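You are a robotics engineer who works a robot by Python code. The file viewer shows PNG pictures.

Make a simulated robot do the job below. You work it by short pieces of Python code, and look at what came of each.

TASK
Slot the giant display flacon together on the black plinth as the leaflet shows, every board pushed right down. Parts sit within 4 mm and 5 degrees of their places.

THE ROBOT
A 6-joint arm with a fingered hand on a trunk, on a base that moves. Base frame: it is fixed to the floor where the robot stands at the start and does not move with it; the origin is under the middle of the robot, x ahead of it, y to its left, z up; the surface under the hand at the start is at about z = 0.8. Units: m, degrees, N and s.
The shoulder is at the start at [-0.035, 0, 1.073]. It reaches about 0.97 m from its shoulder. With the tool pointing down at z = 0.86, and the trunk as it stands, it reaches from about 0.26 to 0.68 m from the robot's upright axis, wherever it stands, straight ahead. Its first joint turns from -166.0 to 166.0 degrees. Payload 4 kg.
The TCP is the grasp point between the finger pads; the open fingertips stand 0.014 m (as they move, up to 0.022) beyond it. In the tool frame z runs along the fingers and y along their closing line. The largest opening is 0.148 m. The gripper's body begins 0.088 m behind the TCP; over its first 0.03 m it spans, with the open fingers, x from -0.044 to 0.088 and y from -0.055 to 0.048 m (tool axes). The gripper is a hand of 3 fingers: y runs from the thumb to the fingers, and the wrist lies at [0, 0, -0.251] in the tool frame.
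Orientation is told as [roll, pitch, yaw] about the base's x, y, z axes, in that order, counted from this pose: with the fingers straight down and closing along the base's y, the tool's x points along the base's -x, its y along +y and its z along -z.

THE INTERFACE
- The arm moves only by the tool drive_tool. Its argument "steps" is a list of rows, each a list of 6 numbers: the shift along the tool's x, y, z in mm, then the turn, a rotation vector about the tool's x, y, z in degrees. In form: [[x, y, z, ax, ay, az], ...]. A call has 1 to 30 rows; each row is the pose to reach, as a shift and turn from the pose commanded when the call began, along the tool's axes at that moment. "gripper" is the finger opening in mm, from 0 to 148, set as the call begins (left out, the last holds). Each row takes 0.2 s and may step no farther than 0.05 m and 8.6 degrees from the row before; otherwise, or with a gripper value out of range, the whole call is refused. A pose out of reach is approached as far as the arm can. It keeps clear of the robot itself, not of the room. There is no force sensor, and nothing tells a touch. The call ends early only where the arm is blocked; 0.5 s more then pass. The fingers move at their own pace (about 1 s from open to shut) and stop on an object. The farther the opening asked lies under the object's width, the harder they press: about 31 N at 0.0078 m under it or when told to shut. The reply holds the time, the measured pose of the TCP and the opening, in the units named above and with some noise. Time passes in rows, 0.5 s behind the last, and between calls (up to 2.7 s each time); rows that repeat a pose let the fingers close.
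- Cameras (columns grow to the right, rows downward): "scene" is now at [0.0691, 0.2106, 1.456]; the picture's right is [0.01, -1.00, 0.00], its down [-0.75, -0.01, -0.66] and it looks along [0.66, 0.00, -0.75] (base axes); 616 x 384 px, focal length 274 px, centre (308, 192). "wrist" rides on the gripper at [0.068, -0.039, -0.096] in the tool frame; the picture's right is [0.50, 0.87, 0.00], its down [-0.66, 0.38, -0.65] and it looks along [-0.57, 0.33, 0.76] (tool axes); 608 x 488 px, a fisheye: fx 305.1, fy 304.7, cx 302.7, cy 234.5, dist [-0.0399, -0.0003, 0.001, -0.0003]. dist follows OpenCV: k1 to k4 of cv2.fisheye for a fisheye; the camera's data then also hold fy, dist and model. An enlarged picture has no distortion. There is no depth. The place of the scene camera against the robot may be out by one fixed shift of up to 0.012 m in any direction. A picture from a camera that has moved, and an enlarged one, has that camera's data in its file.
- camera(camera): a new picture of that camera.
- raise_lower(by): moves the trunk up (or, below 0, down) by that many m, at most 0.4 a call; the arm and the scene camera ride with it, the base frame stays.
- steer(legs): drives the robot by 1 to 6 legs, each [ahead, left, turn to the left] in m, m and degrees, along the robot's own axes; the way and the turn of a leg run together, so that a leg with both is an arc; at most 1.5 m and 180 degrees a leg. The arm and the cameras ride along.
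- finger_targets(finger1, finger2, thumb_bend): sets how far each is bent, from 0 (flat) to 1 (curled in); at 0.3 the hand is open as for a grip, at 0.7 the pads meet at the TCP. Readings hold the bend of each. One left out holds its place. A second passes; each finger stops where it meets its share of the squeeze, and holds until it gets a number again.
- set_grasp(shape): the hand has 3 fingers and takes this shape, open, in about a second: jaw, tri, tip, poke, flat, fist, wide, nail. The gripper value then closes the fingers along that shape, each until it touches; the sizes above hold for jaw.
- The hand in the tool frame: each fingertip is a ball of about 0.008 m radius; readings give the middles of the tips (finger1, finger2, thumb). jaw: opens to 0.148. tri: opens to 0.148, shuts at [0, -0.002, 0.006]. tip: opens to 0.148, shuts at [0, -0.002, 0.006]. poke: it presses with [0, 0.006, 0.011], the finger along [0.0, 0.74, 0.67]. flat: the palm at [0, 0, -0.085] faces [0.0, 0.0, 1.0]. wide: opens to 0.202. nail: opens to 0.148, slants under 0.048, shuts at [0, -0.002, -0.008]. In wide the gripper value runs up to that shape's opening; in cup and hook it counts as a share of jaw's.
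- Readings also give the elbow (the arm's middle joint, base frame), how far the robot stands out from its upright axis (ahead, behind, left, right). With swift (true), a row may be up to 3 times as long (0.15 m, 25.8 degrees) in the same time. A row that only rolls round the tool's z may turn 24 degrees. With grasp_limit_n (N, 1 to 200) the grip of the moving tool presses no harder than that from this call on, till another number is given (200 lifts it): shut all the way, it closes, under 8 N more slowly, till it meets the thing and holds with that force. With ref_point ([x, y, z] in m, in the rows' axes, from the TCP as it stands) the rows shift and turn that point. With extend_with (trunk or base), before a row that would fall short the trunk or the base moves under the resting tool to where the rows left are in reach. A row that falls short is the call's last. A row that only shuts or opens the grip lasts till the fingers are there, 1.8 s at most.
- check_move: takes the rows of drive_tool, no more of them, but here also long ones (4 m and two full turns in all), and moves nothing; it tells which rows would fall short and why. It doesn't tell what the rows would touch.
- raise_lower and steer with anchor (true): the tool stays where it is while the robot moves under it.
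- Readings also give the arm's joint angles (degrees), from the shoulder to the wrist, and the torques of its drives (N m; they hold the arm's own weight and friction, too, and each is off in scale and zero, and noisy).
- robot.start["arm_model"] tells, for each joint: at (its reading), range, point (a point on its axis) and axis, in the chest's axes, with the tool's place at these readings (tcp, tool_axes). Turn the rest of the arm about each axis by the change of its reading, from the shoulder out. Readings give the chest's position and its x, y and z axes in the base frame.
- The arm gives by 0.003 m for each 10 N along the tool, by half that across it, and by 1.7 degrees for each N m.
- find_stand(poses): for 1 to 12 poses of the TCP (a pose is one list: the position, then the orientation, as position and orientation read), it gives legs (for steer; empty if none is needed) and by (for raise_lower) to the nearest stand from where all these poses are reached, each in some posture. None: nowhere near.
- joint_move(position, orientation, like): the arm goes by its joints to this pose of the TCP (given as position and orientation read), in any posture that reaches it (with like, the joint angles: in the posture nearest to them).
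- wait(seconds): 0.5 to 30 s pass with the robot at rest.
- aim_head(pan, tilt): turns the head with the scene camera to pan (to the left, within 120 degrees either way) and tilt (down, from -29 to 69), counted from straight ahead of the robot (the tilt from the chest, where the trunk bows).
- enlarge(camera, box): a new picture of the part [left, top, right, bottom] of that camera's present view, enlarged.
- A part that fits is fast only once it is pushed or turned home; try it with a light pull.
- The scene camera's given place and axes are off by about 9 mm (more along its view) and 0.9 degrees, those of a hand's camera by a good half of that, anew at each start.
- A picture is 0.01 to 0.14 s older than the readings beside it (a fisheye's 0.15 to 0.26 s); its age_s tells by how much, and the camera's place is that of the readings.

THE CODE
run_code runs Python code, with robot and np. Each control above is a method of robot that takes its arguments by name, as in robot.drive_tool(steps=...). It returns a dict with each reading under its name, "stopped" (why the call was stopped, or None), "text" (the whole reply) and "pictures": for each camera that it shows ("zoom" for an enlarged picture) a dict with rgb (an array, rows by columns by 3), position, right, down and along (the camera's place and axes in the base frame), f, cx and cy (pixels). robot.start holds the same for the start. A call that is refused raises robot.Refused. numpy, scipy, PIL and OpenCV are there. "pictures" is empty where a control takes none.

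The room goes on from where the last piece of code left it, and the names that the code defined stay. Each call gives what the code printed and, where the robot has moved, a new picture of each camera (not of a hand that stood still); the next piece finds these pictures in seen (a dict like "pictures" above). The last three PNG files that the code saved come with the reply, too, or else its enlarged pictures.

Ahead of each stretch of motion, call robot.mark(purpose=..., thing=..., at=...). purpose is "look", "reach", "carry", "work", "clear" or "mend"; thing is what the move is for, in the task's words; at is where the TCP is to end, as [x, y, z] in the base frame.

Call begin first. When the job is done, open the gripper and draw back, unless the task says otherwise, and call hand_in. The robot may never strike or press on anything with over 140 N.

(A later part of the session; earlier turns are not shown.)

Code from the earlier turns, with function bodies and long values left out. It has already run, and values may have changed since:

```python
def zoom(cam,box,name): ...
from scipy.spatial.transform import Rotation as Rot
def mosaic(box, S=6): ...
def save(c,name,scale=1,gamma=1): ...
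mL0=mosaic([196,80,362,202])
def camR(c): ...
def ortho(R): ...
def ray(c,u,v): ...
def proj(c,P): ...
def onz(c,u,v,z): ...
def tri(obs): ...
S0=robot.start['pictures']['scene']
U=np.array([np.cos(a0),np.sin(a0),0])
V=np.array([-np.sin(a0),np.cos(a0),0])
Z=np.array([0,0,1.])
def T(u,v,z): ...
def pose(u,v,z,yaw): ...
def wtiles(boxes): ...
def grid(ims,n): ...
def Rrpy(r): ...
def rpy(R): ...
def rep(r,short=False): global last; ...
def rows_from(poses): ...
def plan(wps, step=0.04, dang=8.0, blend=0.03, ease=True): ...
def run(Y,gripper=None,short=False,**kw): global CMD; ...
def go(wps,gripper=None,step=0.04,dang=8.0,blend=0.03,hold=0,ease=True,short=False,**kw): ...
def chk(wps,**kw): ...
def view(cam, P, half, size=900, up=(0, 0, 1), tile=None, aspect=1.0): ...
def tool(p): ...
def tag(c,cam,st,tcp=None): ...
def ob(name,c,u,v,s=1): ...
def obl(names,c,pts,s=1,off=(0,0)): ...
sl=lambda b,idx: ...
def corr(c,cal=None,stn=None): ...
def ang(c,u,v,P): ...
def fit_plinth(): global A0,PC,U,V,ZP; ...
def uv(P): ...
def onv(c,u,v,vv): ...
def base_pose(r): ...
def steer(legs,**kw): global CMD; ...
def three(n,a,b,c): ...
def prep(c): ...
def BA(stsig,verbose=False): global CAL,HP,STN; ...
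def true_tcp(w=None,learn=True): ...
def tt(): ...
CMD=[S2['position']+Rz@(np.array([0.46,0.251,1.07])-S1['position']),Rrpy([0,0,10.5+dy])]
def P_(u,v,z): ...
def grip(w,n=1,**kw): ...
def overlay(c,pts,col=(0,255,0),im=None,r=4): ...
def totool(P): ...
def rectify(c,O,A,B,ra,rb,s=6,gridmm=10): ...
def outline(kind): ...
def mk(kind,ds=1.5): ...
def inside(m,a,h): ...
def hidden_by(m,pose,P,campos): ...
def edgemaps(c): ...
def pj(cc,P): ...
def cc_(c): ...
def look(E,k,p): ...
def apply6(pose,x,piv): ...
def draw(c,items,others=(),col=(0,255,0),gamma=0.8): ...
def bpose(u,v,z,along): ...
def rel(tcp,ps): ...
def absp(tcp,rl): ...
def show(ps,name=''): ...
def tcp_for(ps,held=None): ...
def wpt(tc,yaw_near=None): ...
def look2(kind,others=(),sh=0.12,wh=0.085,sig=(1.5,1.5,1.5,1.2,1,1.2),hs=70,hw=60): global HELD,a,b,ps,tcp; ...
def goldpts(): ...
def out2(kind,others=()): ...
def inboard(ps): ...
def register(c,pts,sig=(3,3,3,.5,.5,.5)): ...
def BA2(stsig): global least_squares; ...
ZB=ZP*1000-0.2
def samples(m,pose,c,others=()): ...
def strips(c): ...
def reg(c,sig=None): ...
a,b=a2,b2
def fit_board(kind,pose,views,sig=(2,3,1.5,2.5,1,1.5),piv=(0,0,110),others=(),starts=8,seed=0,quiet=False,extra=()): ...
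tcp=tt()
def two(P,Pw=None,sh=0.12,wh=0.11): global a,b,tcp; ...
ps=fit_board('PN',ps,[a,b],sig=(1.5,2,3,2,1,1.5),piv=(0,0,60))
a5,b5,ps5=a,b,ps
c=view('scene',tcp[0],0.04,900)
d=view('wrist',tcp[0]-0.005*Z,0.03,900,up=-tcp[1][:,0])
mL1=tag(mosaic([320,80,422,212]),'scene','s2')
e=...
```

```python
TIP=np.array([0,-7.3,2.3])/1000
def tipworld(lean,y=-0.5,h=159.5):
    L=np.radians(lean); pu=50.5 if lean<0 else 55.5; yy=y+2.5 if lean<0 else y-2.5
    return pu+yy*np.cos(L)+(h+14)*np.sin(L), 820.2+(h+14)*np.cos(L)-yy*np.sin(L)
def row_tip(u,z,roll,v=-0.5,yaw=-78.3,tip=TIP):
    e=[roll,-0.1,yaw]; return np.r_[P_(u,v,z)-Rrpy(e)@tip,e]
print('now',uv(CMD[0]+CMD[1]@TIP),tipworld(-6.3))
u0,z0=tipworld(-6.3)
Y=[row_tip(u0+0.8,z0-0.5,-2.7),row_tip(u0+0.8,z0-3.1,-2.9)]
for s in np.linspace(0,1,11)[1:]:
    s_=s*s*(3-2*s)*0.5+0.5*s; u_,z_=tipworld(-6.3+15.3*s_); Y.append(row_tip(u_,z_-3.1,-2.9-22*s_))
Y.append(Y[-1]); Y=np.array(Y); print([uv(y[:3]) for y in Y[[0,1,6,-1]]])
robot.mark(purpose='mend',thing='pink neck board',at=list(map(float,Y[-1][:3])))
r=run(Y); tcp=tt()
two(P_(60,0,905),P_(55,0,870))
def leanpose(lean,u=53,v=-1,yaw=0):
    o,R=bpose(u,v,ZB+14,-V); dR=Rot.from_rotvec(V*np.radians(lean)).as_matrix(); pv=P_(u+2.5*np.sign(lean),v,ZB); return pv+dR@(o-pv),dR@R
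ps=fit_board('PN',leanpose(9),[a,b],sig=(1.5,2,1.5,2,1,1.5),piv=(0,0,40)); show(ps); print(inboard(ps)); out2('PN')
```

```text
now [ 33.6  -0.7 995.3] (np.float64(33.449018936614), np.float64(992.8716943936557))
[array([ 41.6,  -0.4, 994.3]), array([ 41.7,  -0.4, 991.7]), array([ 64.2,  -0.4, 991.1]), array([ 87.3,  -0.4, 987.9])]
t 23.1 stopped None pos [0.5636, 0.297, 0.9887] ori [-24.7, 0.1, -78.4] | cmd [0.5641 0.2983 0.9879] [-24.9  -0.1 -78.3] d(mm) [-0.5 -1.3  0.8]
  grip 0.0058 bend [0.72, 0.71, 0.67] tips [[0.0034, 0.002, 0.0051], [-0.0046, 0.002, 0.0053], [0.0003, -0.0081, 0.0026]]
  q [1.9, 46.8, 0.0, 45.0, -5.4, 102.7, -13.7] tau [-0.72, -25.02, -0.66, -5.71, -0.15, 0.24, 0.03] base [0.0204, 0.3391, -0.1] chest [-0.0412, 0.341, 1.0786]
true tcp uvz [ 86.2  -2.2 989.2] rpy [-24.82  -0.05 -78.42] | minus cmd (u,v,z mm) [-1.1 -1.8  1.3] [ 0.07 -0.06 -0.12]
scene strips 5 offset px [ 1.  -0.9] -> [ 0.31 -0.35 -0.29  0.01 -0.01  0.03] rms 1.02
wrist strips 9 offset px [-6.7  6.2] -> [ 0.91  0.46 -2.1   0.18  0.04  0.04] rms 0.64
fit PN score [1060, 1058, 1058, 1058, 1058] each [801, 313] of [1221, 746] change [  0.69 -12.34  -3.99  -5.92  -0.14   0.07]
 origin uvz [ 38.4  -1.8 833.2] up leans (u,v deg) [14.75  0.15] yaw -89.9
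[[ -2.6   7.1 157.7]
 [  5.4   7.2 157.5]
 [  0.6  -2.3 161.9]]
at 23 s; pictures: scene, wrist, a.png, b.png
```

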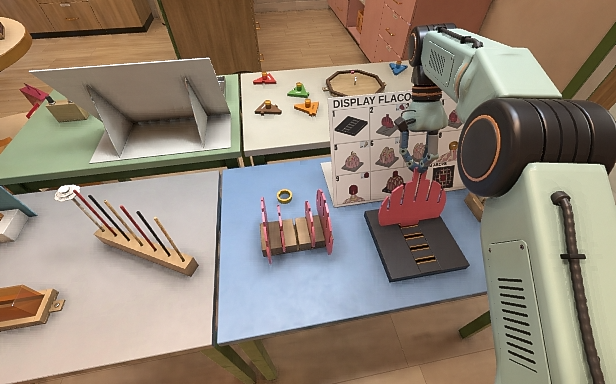

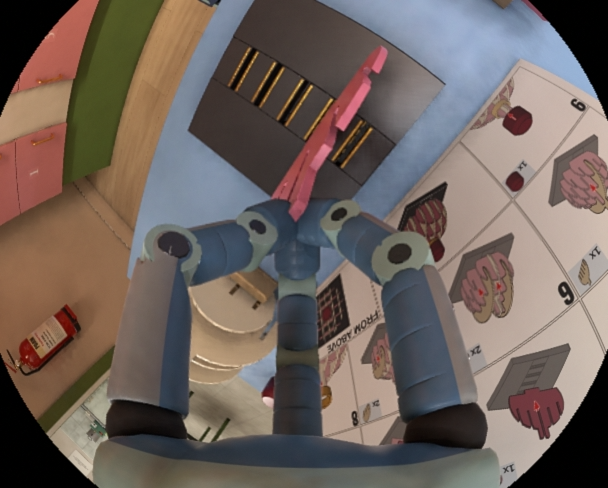

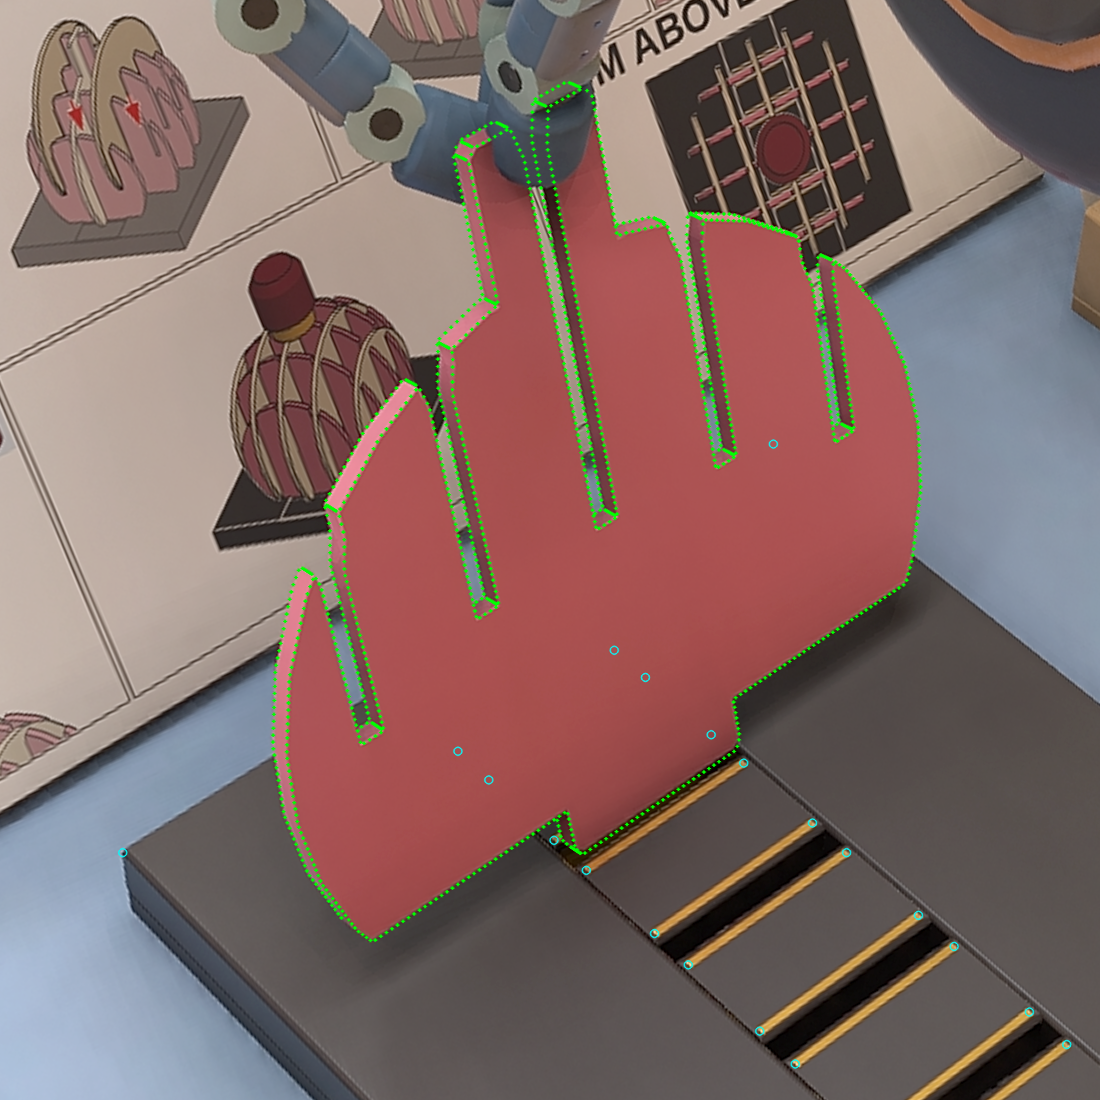

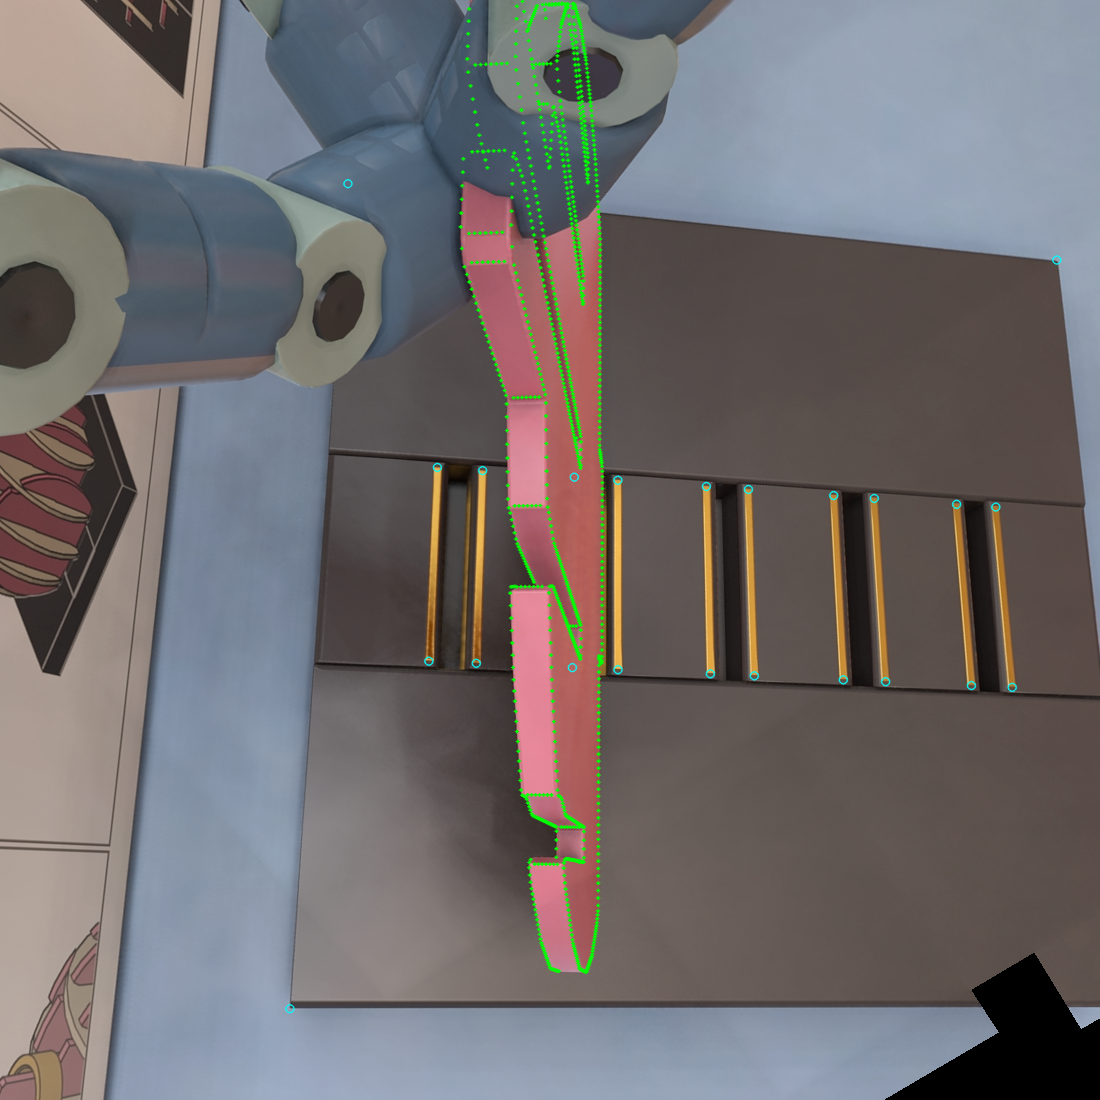

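```python
def arc_rows(pv,items,base=None):
    # rotate the commanded pose about pv by -angle (about V) and shift: items = (deg, du, dv, dz)
    p0,R0_=CMD if base is None else base; Y=[]
    for an,du,dv,dz in items:
        dR=Rot.from_rotvec(V*np.radians(an)).as_matrix(); w=wpt((pv+dR@(p0-pv)+(du*U+dv*V+dz*Z)/1000,dR@R0_)); Y.append(np.r_[w[0],w[1]])
    return np.array(Y)
pv=ps[0]+ps[1]@[0,0,-0.014]; print(uv(pv))
Y=arc_rows(pv,[(-1,0,1,-1),(-2.7,-.3,1.6,-2),(-4.7,-.5,1.6,-2.8),(-6.7,-.7,1.6,-3.6),(-8.7,-.8,1.6,-4.5),(-10.7,-.8,1.6,-5.5),(-12.5,-.8,1.6,-6.7),(-14,-.8,1.6,-8),(-14.75,-.8,1.6,-9),(-14.75,-.8,1.6,-9)])
robot.mark(purpose='mend',thing='pink neck board',at=list(map(float,Y[-1][:3])))
r=run(Y); tcp=tt()
two(P_(34,0,895),P_(34,0,860))
ps=fit_board('PN',bpose(34,0,ZB+5,-V),[a,b],sig=(1.5,2,4,2,1,1.5),piv=(0,0,20)); show(ps); print(inboard(ps)); out2('PN')
```

```text
[ 34.8  -1.8 819.7]
t 25.2 stopped None pos [0.5186, 0.2902, 0.988] ori [-9.9, -0.3, -78.4] | cmd [0.5192 0.2915 0.9868] [-10.15  -0.37 -78.36] d(mm) [-0.6 -1.3  1.2]
  grip 0.0056 bend [0.72, 0.71, 0.67] tips [[0.0034, 0.002, 0.0051], [-0.0046, 0.002, 0.0053], [0.0004, -0.008, 0.0029]]
  q [4.1, 26.0, 0.0, 80.8, -2.4, 73.2, -14.9] tau [-0.87, -19.84, -1.2, -5.99, -0.02, 0.14, 0.02] base [0.0204, 0.3391, -0.1] chest [-0.0413, 0.341, 1.0786]
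true tcp uvz [ 42.   -1.2 988.2] rpy [-10.02  -0.34 -78.36] | minus cmd (u,v,z mm) [ 0.1 -2.4  1.4] [ 0.06 -0.13  0.  ]
scene strips 7 offset px [ 0.3 -0.2] -> [ 0.33 -0.22 -0.39  0.02 -0.01  0.01] rms 0.74
wrist strips 7 offset px [4.6 7.8] -> [-0.35  0.51 -0.79  0.18  0.22 -0.02] rms 0.7
fit PN score [1029, 1029, 1029, 1029, 1028] each [712, 317] of [1148, 743] change [ 0.18 -0.25  0.27  0.05 -0.18  0.12]
 origin uvz [ 33.8  -0.2 825.4] up leans (u,v deg) [-0.05  0.18] yaw -89.88
[[ -2.    9.4 157.4]
 [  6.    9.5 157.2]
 [  1.2  -0.  161.3]]
at 25 s; pictures: scene, wrist, a.png, b.png
```

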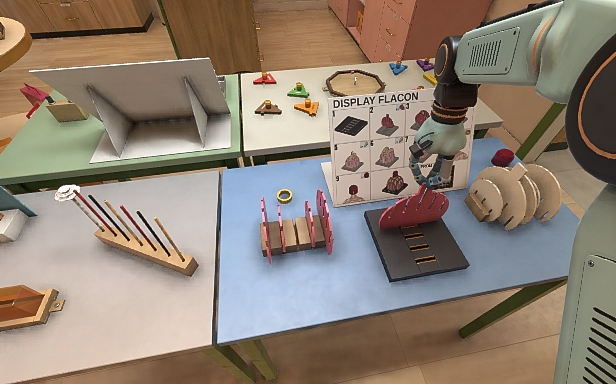

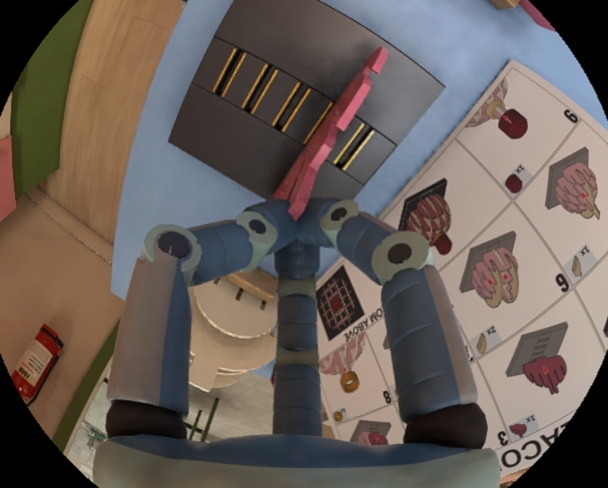

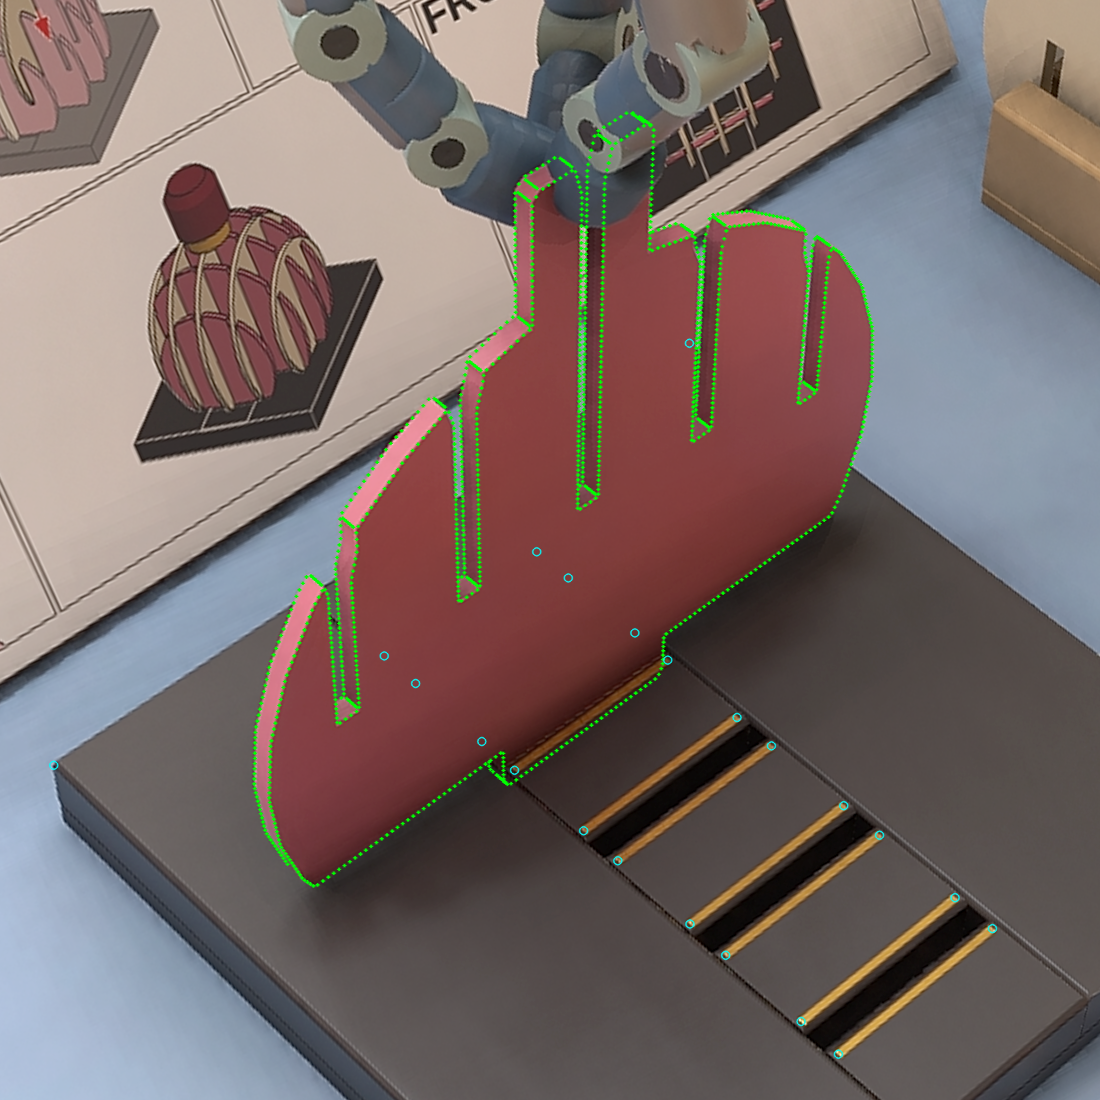

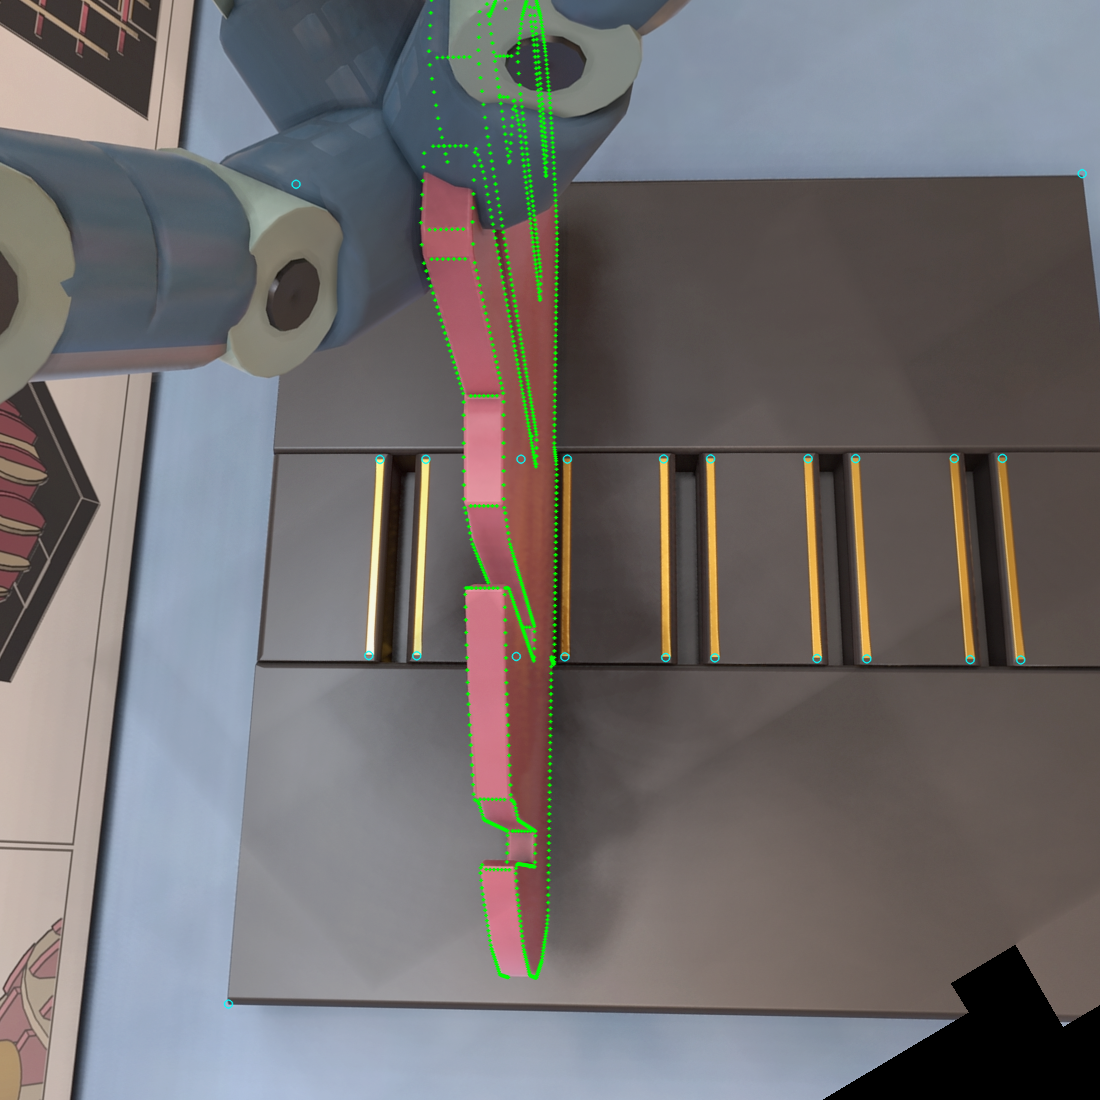

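```python
Y=arc_rows(pv,[(0,0,0,-2.5),(0,0,0,-5),(0,0,0,-5.8)])
robot.mark(purpose='mend',thing='pink neck board',at=list(map(float,Y[-1][:3])))
r=run(Y); r=grip(50); tcp=tt()
two(P_(34,0,895),P_(34,0,860))
ps=fit_board('PN',bpose(34,0,ZB,-V),[a,b],sig=(1,1,2,3,1,1.5),piv=(0,0,-5)); show(ps); print(inboard(ps)); out2('PN')
```

```text
t 26.0 stopped None pos [0.5193, 0.2886, 0.9839] ori [-10.0, -0.3, -78.4] | cmd [0.5192 0.2915 0.981 ] [-10.15  -0.37 -78.36] d(mm) [ 0.1 -2.9  2.9]
  grip 0.0056 bend [0.72, 0.71, 0.67] tips [[0.0034, 0.002, 0.0051], [-0.0046, 0.002, 0.0053], [0.0004, -0.008, 0.0029]]
  q [4.2, 26.3, 0.0, 81.0, -2.4, 72.6, -14.9] tau [-0.7, -18.41, -0.79, -5.31, -0.02, -0.06, 0.04] base [0.0204, 0.3391, -0.1] chest [-0.0414, 0.3409, 1.0786]
t 27.3 stopped None pos [0.5185, 0.29, 0.9817] ori [-10.0, -0.3, -78.4] | cmd [0.5192 0.2915 0.981 ] [-10.15  -0.37 -78.36] d(mm) [-0.7 -1.5  0.7]
  grip 0.0507 bend [0.57, 0.57, 0.56] tips [[0.0279, 0.0173, 0.0058], [-0.0285, 0.0165, 0.0055], [0.0001, -0.0339, 0.0057]]
  q [4.1, 26.3, 0.0, 81.3, -2.5, 72.4, -14.8] tau [-1.31, -19.65, -0.65, -6.05, -0.09, 0.01, 0.04] base [0.0204, 0.3391, -0.1] chest [-0.0412, 0.341, 1.0786]
true tcp uvz [ 40.6  -0.4 982.2] rpy [-10.17  -0.35 -78.47] | minus cmd (u,v,z mm) [-1.3 -1.6  1.2] [ 0.02  0.02 -0.11]
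scene strips 7 offset px [ 0.6 -0.3] -> [ 0.3  -0.25 -0.38  0.02 -0.02  0.01] rms 0.75
wrist strips 9 offset px [-5.1  6.5] -> [ 0.68  0.71 -1.25  0.13  0.02  0.19] rms 1.1
fit PN score [870, 870, 869, 869, 868] each [717, 153] of [1153, 767] change [ 0.12  0.37 -0.13  0.76 -0.01  0.02]
 origin uvz [ 34.3  -0.1 820. ] up leans (u,v deg) [-0.76  0.01] yaw -89.98
[[-27.8  23.9 153. ]
 [ 28.6  24.1 153.7]
 [  0.8 -25.9 162.9]]
at 28 s; pictures: scene, wrist, a.png, b.png
```

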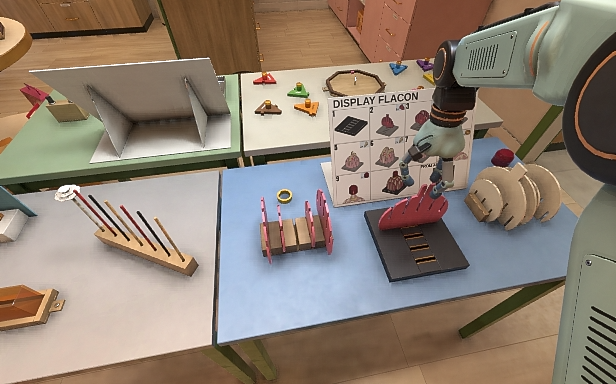

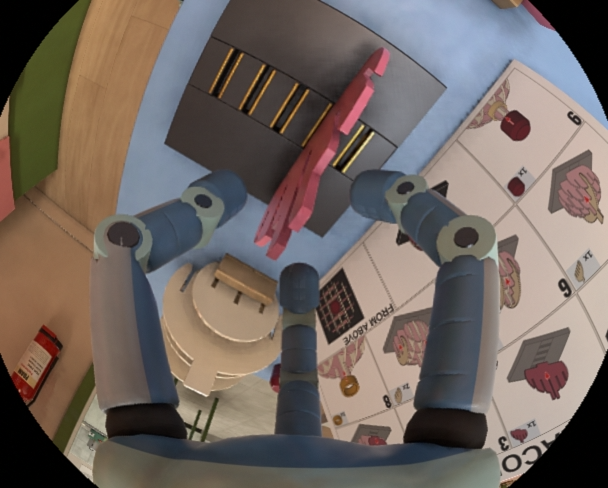

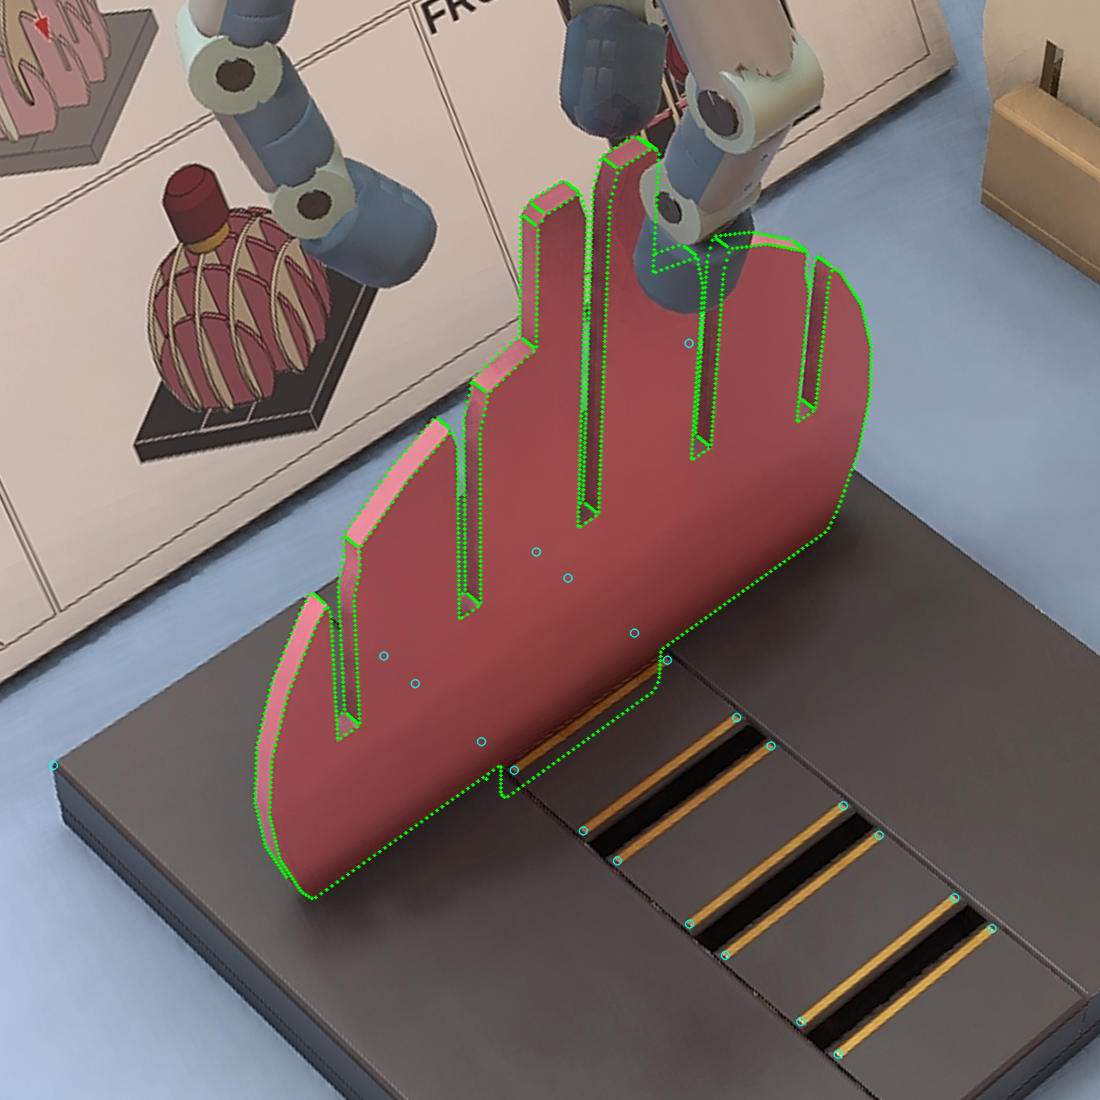

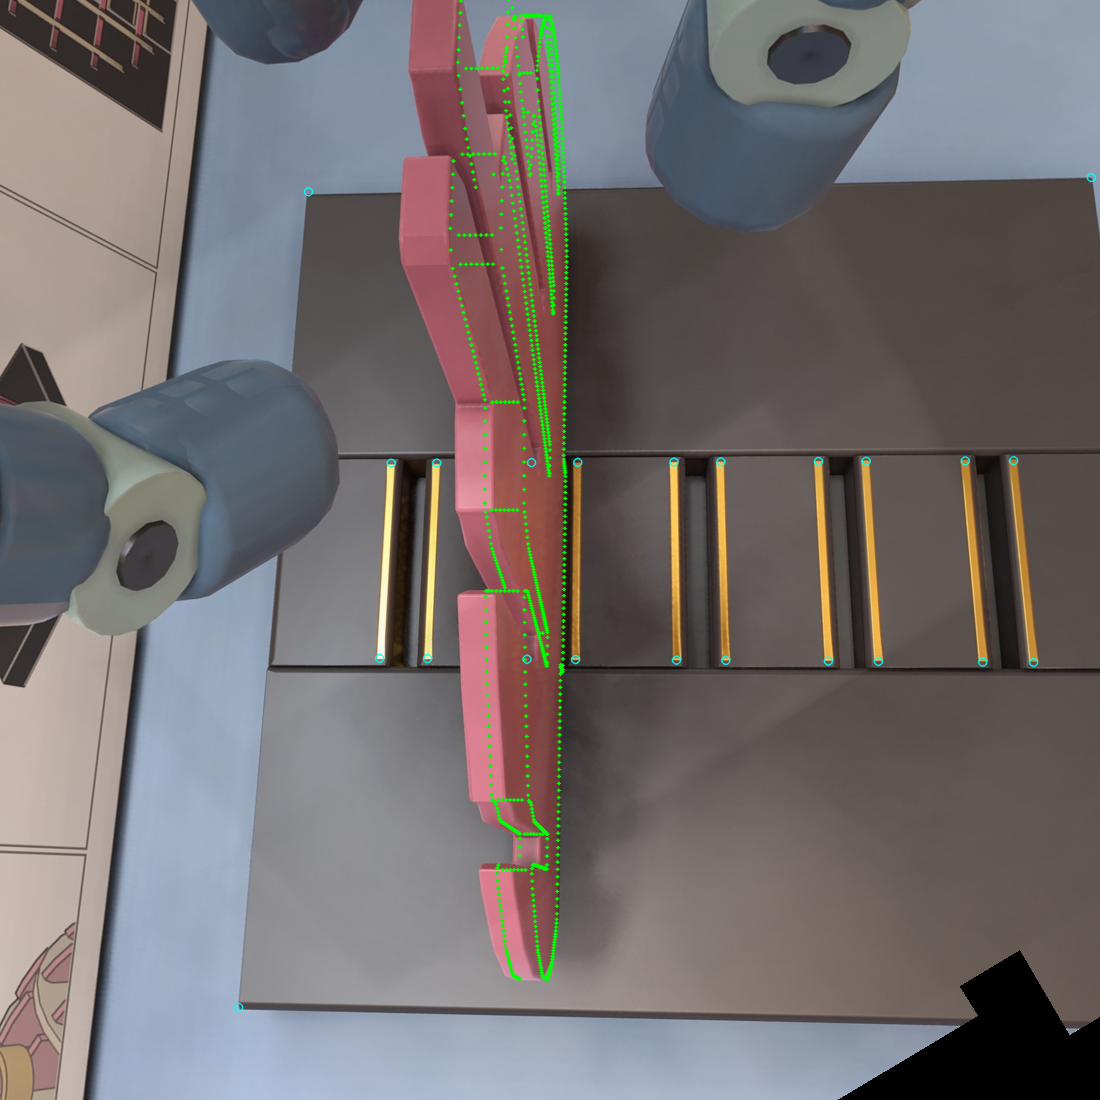

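```python
two(P_(34,0,895),P_(34,0,860))
ps=fit_board('PN',bpose(34,0,ZB,-V),[a,b],sig=(1,1,2,3,1,1.5),piv=(0,0,-5)); show(ps); ps_rest=ps
def ub(ps,a_,h): return uv(ps[0]+ps[1]@np.array([a_,0,h])/1000)
gp=ub(ps,17,114); print(gp)
g=P_(gp[0]+4.8,gp[1]+0.8,939)
robot.mark(purpose='mend',thing='pink neck board',at=list(map(float,g)))
r=go([(g,[0,0,A0-90])],step=0.012,dang=3); r=grip(0); tcp=tt()
two(P_(34,0,895),P_(34,0,860))
ps=fit_board('PN',ps_rest,[a,b],sig=(1,1,2,3,1,1.5),piv=(0,0,-5)); show(ps); print(inboard(ps)); out2('PN')
d=view('wrist',tcp[0]-0.005*Z,0.03,900,up=-tcp[1][:,0]); save(d,'c.png',gamma=0.6)
```

```text
scene strips 7 offset px [ 0.7 -0.3] -> [ 0.3  -0.24 -0.37  0.03 -0.02  0.01] rms 0.78
wrist strips 9 offset px [-5.1  6.3] -> [ 0.73  0.51 -1.24  0.16  0.01  0.14] rms 1.14
fit PN score [873, 873, 873, 873, 872] each [719, 154] of [1153, 766] change [ 0.14  0.35 -0.08  0.77 -0.03  0.02]
 origin uvz [ 34.3  -0.1 820.1] up leans (u,v deg) [-0.77  0.03] yaw -89.98
[ 32.8 -17.1 934.1]
t 28.8 stopped None pos [0.5177, 0.2733, 0.9397] ori [-0.2, -0.2, -79.2] | cmd [0.5182 0.2735 0.939 ] [  0.     0.   -79.38] d(mm) [-0.5 -0.2  0.7]
  grip 0.0499 bend [0.57, 0.57, 0.57] tips [[0.0279, 0.0173, 0.0058], [-0.0285, 0.0165, 0.0055], [-0.0001, -0.033, 0.0061]]
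  q [7.4, 23.2, 0.0, 93.9, 1.2, 53.4, -18.9] tau [-0.87, -19.35, -1.01, -4.82, -0.01, -0.23, 0.09] base [0.0204, 0.3391, -0.1] chest [-0.0414, 0.341, 1.0786]
t 30.9 stopped None pos [0.5177, 0.2734, 0.9397] ori [-0.2, -0.2, -79.2] | cmd [0.5182 0.2735 0.939 ] [  0.     0.   -79.38] d(mm) [-0.5 -0.1  0.7]
  grip 0.0069 bend [0.7, 0.68, 0.68] tips [[0.0073, 0.0044, 0.0053], [-0.0108, 0.005, 0.0058], [-0.0001, -0.0122, 0.0061]]
  q [7.4, 23.2, 0.0, 93.9, 1.2, 53.5, -18.9] tau [-0.7, -18.69, -0.5, -5.44, -0.1, -0.29, 0.08] base [0.0204, 0.3391, -0.1] chest [-0.0413, 0.341, 1.0786]
true tcp uvz [ 36.7 -17.6 939.9] rpy [ -0.23  -0.24 -79.32] | minus cmd (u,v,z mm) [-0.9 -1.3  0.9] [-0.27  0.18  0.05]
scene strips 7 offset px [ 1.1 -1.2] -> [ 0.42 -0.17 -0.49  0.04 -0.05 -0.06] rms 0.93
wrist strips 7 offset px [-1.  5.] -> [ 0.2   0.42 -0.66  0.15  0.05  0.04] rms 0.82
fit PN score [821, 820, 820, 781, 778] each [656, 165] of [1146, 776] change [ 0.72 -0.17 -0.22 -0.26  0.02  0.29]
 origin uvz [ 34.1  -0.9 819.8] up leans (u,v deg) [-0.51  0.01] yaw -89.69
[[  9.5   7.9 114.7]
 [ 27.6   8.4 114.2]
 [ 16.8  -8.8 114.1]]
at 31 s; pictures: scene, wrist, a.png, b.png, c.png
```

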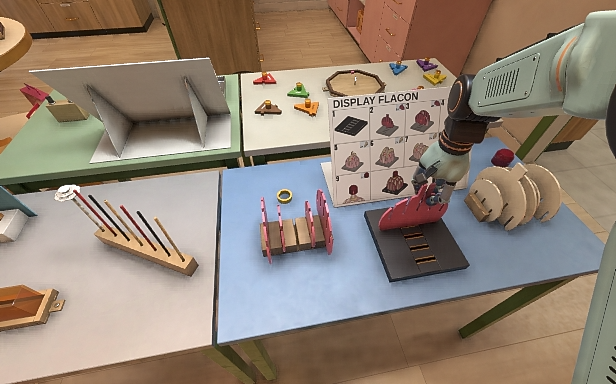

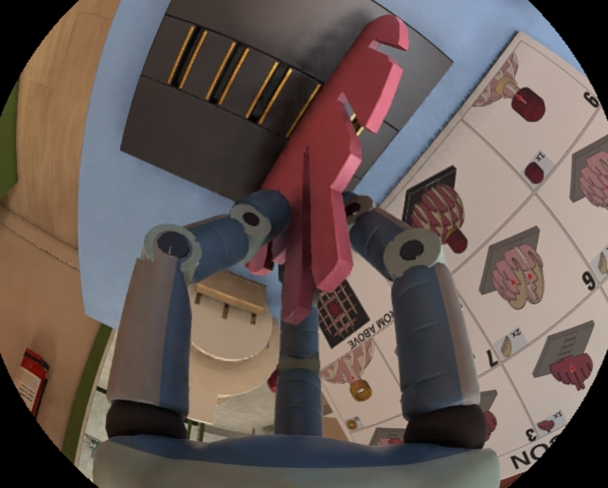

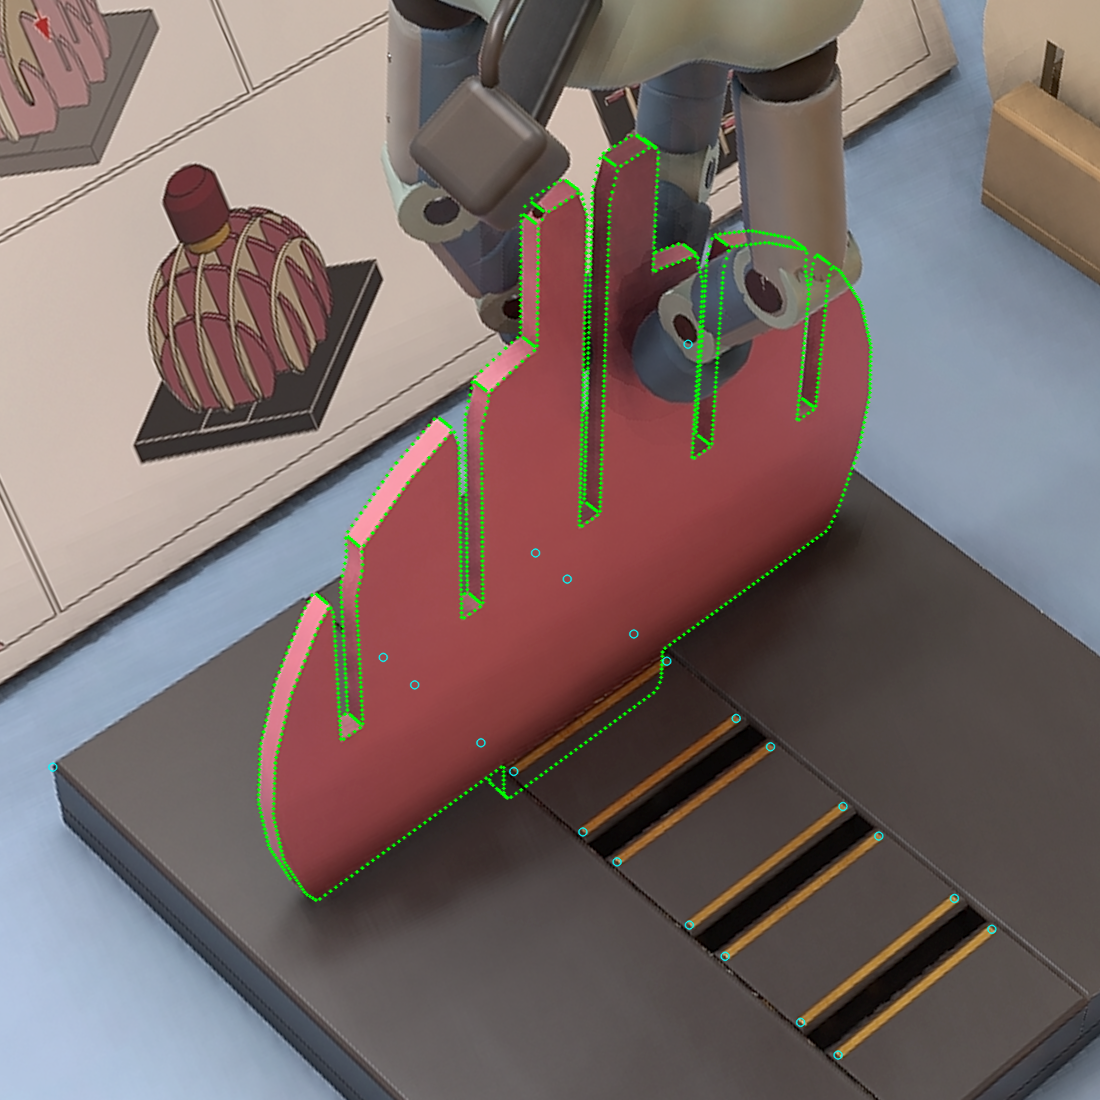

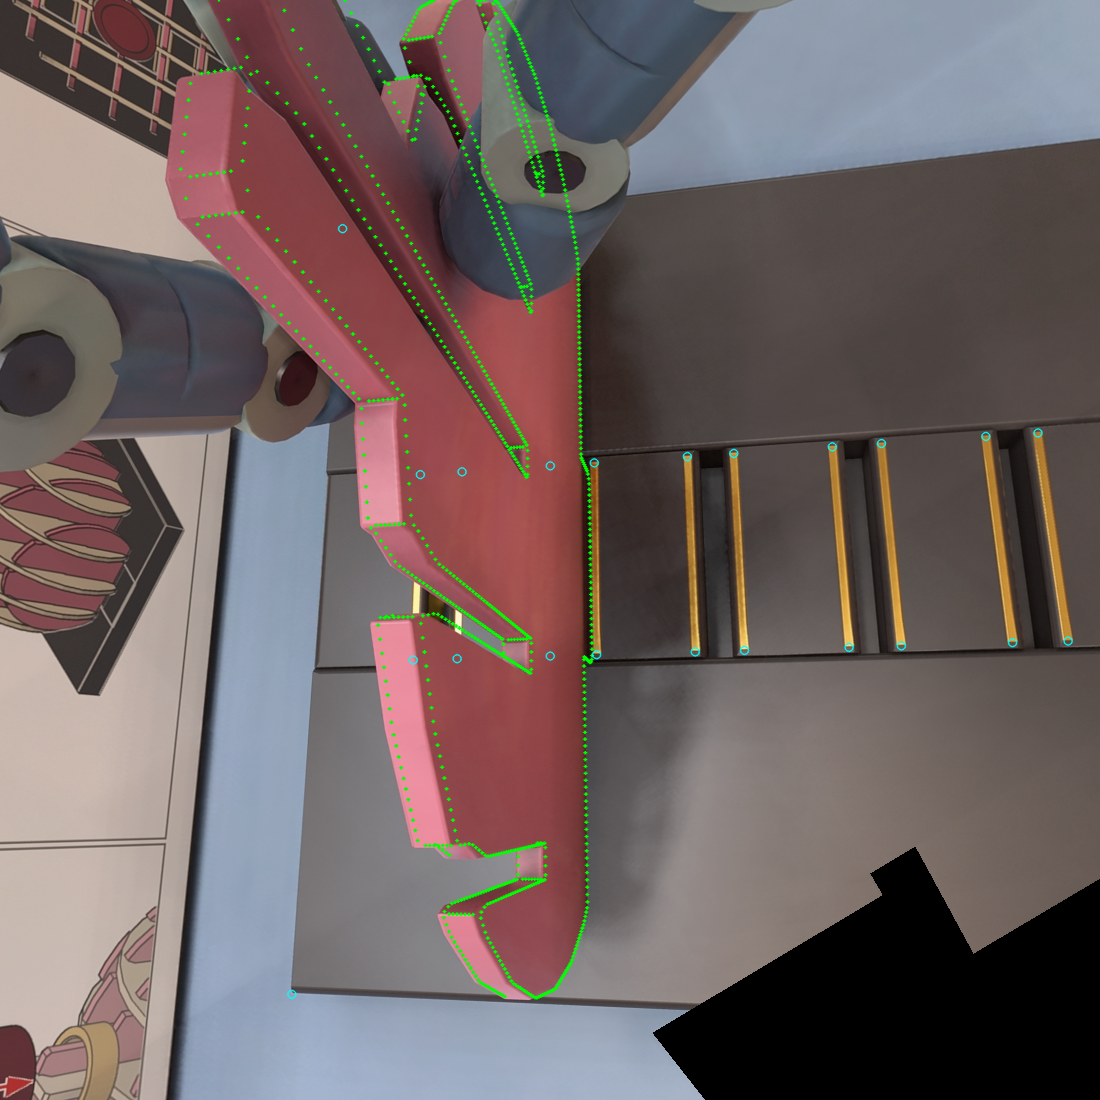

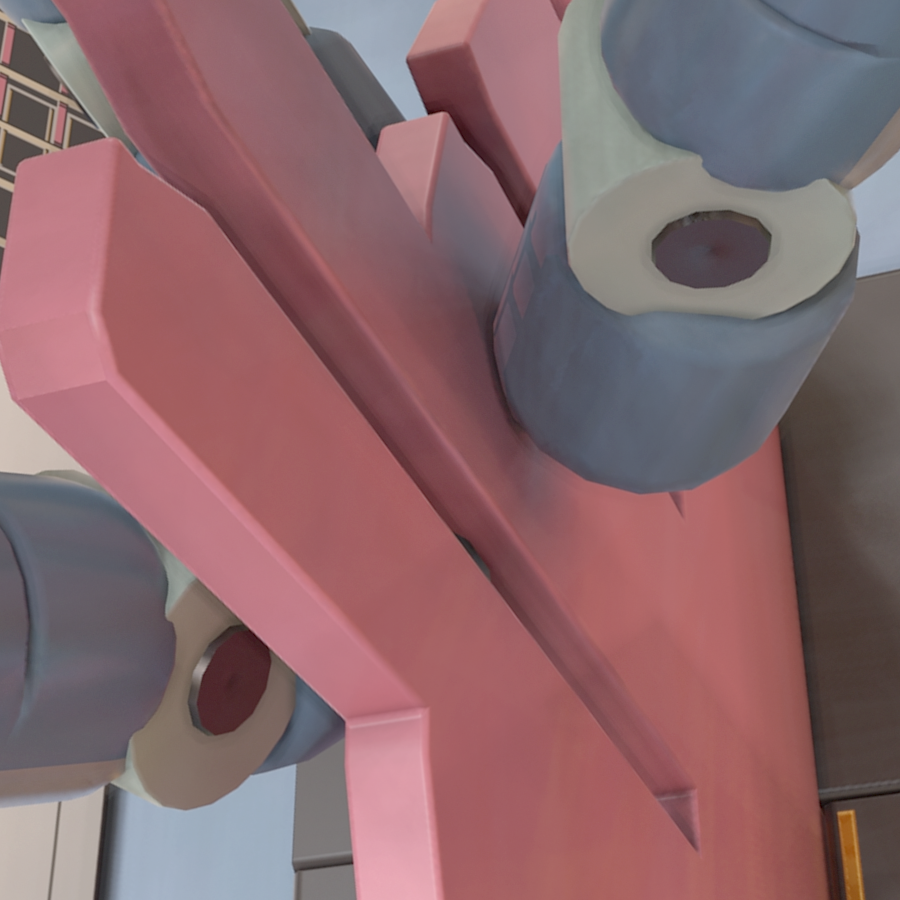

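```python
KEEP=[b5,b]
HELD=rel(tcp,ps); print(HELD[0])
p0=CMD[0].copy(); e0=[0,0,A0-90]
robot.mark(purpose='carry',thing='pink neck board',at=list(map(float,p0+0.021*Z-0.034*U)))
r=go([(p0+0.021*Z,e0),(p0+0.021*Z-0.0335*U+0.0007*V,e0)],step=0.009,blend=0.005,hold=1); tcp=tt()
two(P_(0,0,905),P_(0,0,865)); KEEP.append(b)
ps0=absp(tcp,HELD); show(ps0,'expected')
ps=fit_board('PN',ps0,[a,b],sig=(1.5,1.5,2,2,1.5,1.5),piv=(17,0,114)); show(ps); print(inboard(ps)); out2('PN')
for vw in(a,b): show(fit_board('PN',ps,[vw],sig=(1,1,1,1,1,1),piv=(0,0,60),starts=3))
```

```text
[ 0.0172 -0.002   0.12  ]
t 32.7 stopped None pos [0.4838, 0.2672, 0.9616] ori [-0.2, -0.2, -79.2] | cmd [0.4851 0.268  0.96  ] [  0.     0.   -79.38] d(mm) [-1.3 -0.8  1.6]
  grip 0.0071 bend [0.71, 0.71, 0.68] tips [[0.0039, 0.0055, 0.0039], [-0.0056, 0.0049, 0.0021], [0.0003, -0.0099, 0.0045]]
  q [8.7, 17.3, 0.0, 100.1, 1.5, 53.2, -20.3] tau [-0.67, -17.01, -1.03, -5.73, -0.01, -0.06, 0.01] base [0.0204, 0.3391, -0.1] chest [-0.0413, 0.3409, 1.0786]
true tcp uvz [  2.5 -16.9 961.5] rpy [ -0.11  -0.26 -79.17] | minus cmd (u,v,z mm) [-1.6 -1.3  1.5] [-0.28  0.06  0.2 ]
scene strips 5 offset px [ 1.  -0.7] -> [ 0.26 -0.28 -0.3   0.02 -0.02  0.01] rms 0.8
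wrist strips 6 offset px [-11.4   6.7] -> [ 2.12  0.8  -0.9   0.21 -0.06  0.17] rms 0.75
expected origin uvz [  0.1  -0.2 841.4] up leans (u,v deg) [-0.62  0.03] yaw -89.54
fit PN score [734, 734, 734, 734, 734] each [678, 58] of [1144, 793] change [ 0.08  1.4   1.54 -0.44 -0.61 -0.72]
 origin uvz [  0.9  -1.5 842.8] up leans (u,v deg) [-0.18  0.64] yaw -90.27
[[ 12.7   7.5 114.6]
 [ 22.3   7.  116.4]
 [ 16.5  -7.9 114.1]]
fit PN score [670, 670, 670, 670] each [670] of [1110] change [-0.03 -0.01  0.03  0.04 -0.03  0.01]
 origin uvz [  0.9  -1.5 842.8] up leans (u,v deg) [-0.22  0.66] yaw -90.26
fit PN score [369, 369, 369, 367] each [374] of [780] change [-0.52  2.13 -0.16 -0.12  0.28  0.24]
 origin uvz [  2.9  -0.7 842.7] up leans (u,v deg) [-0.06  0.36] yaw -90.03
at 33 s; pictures: scene, wrist, a.png, b.png
```

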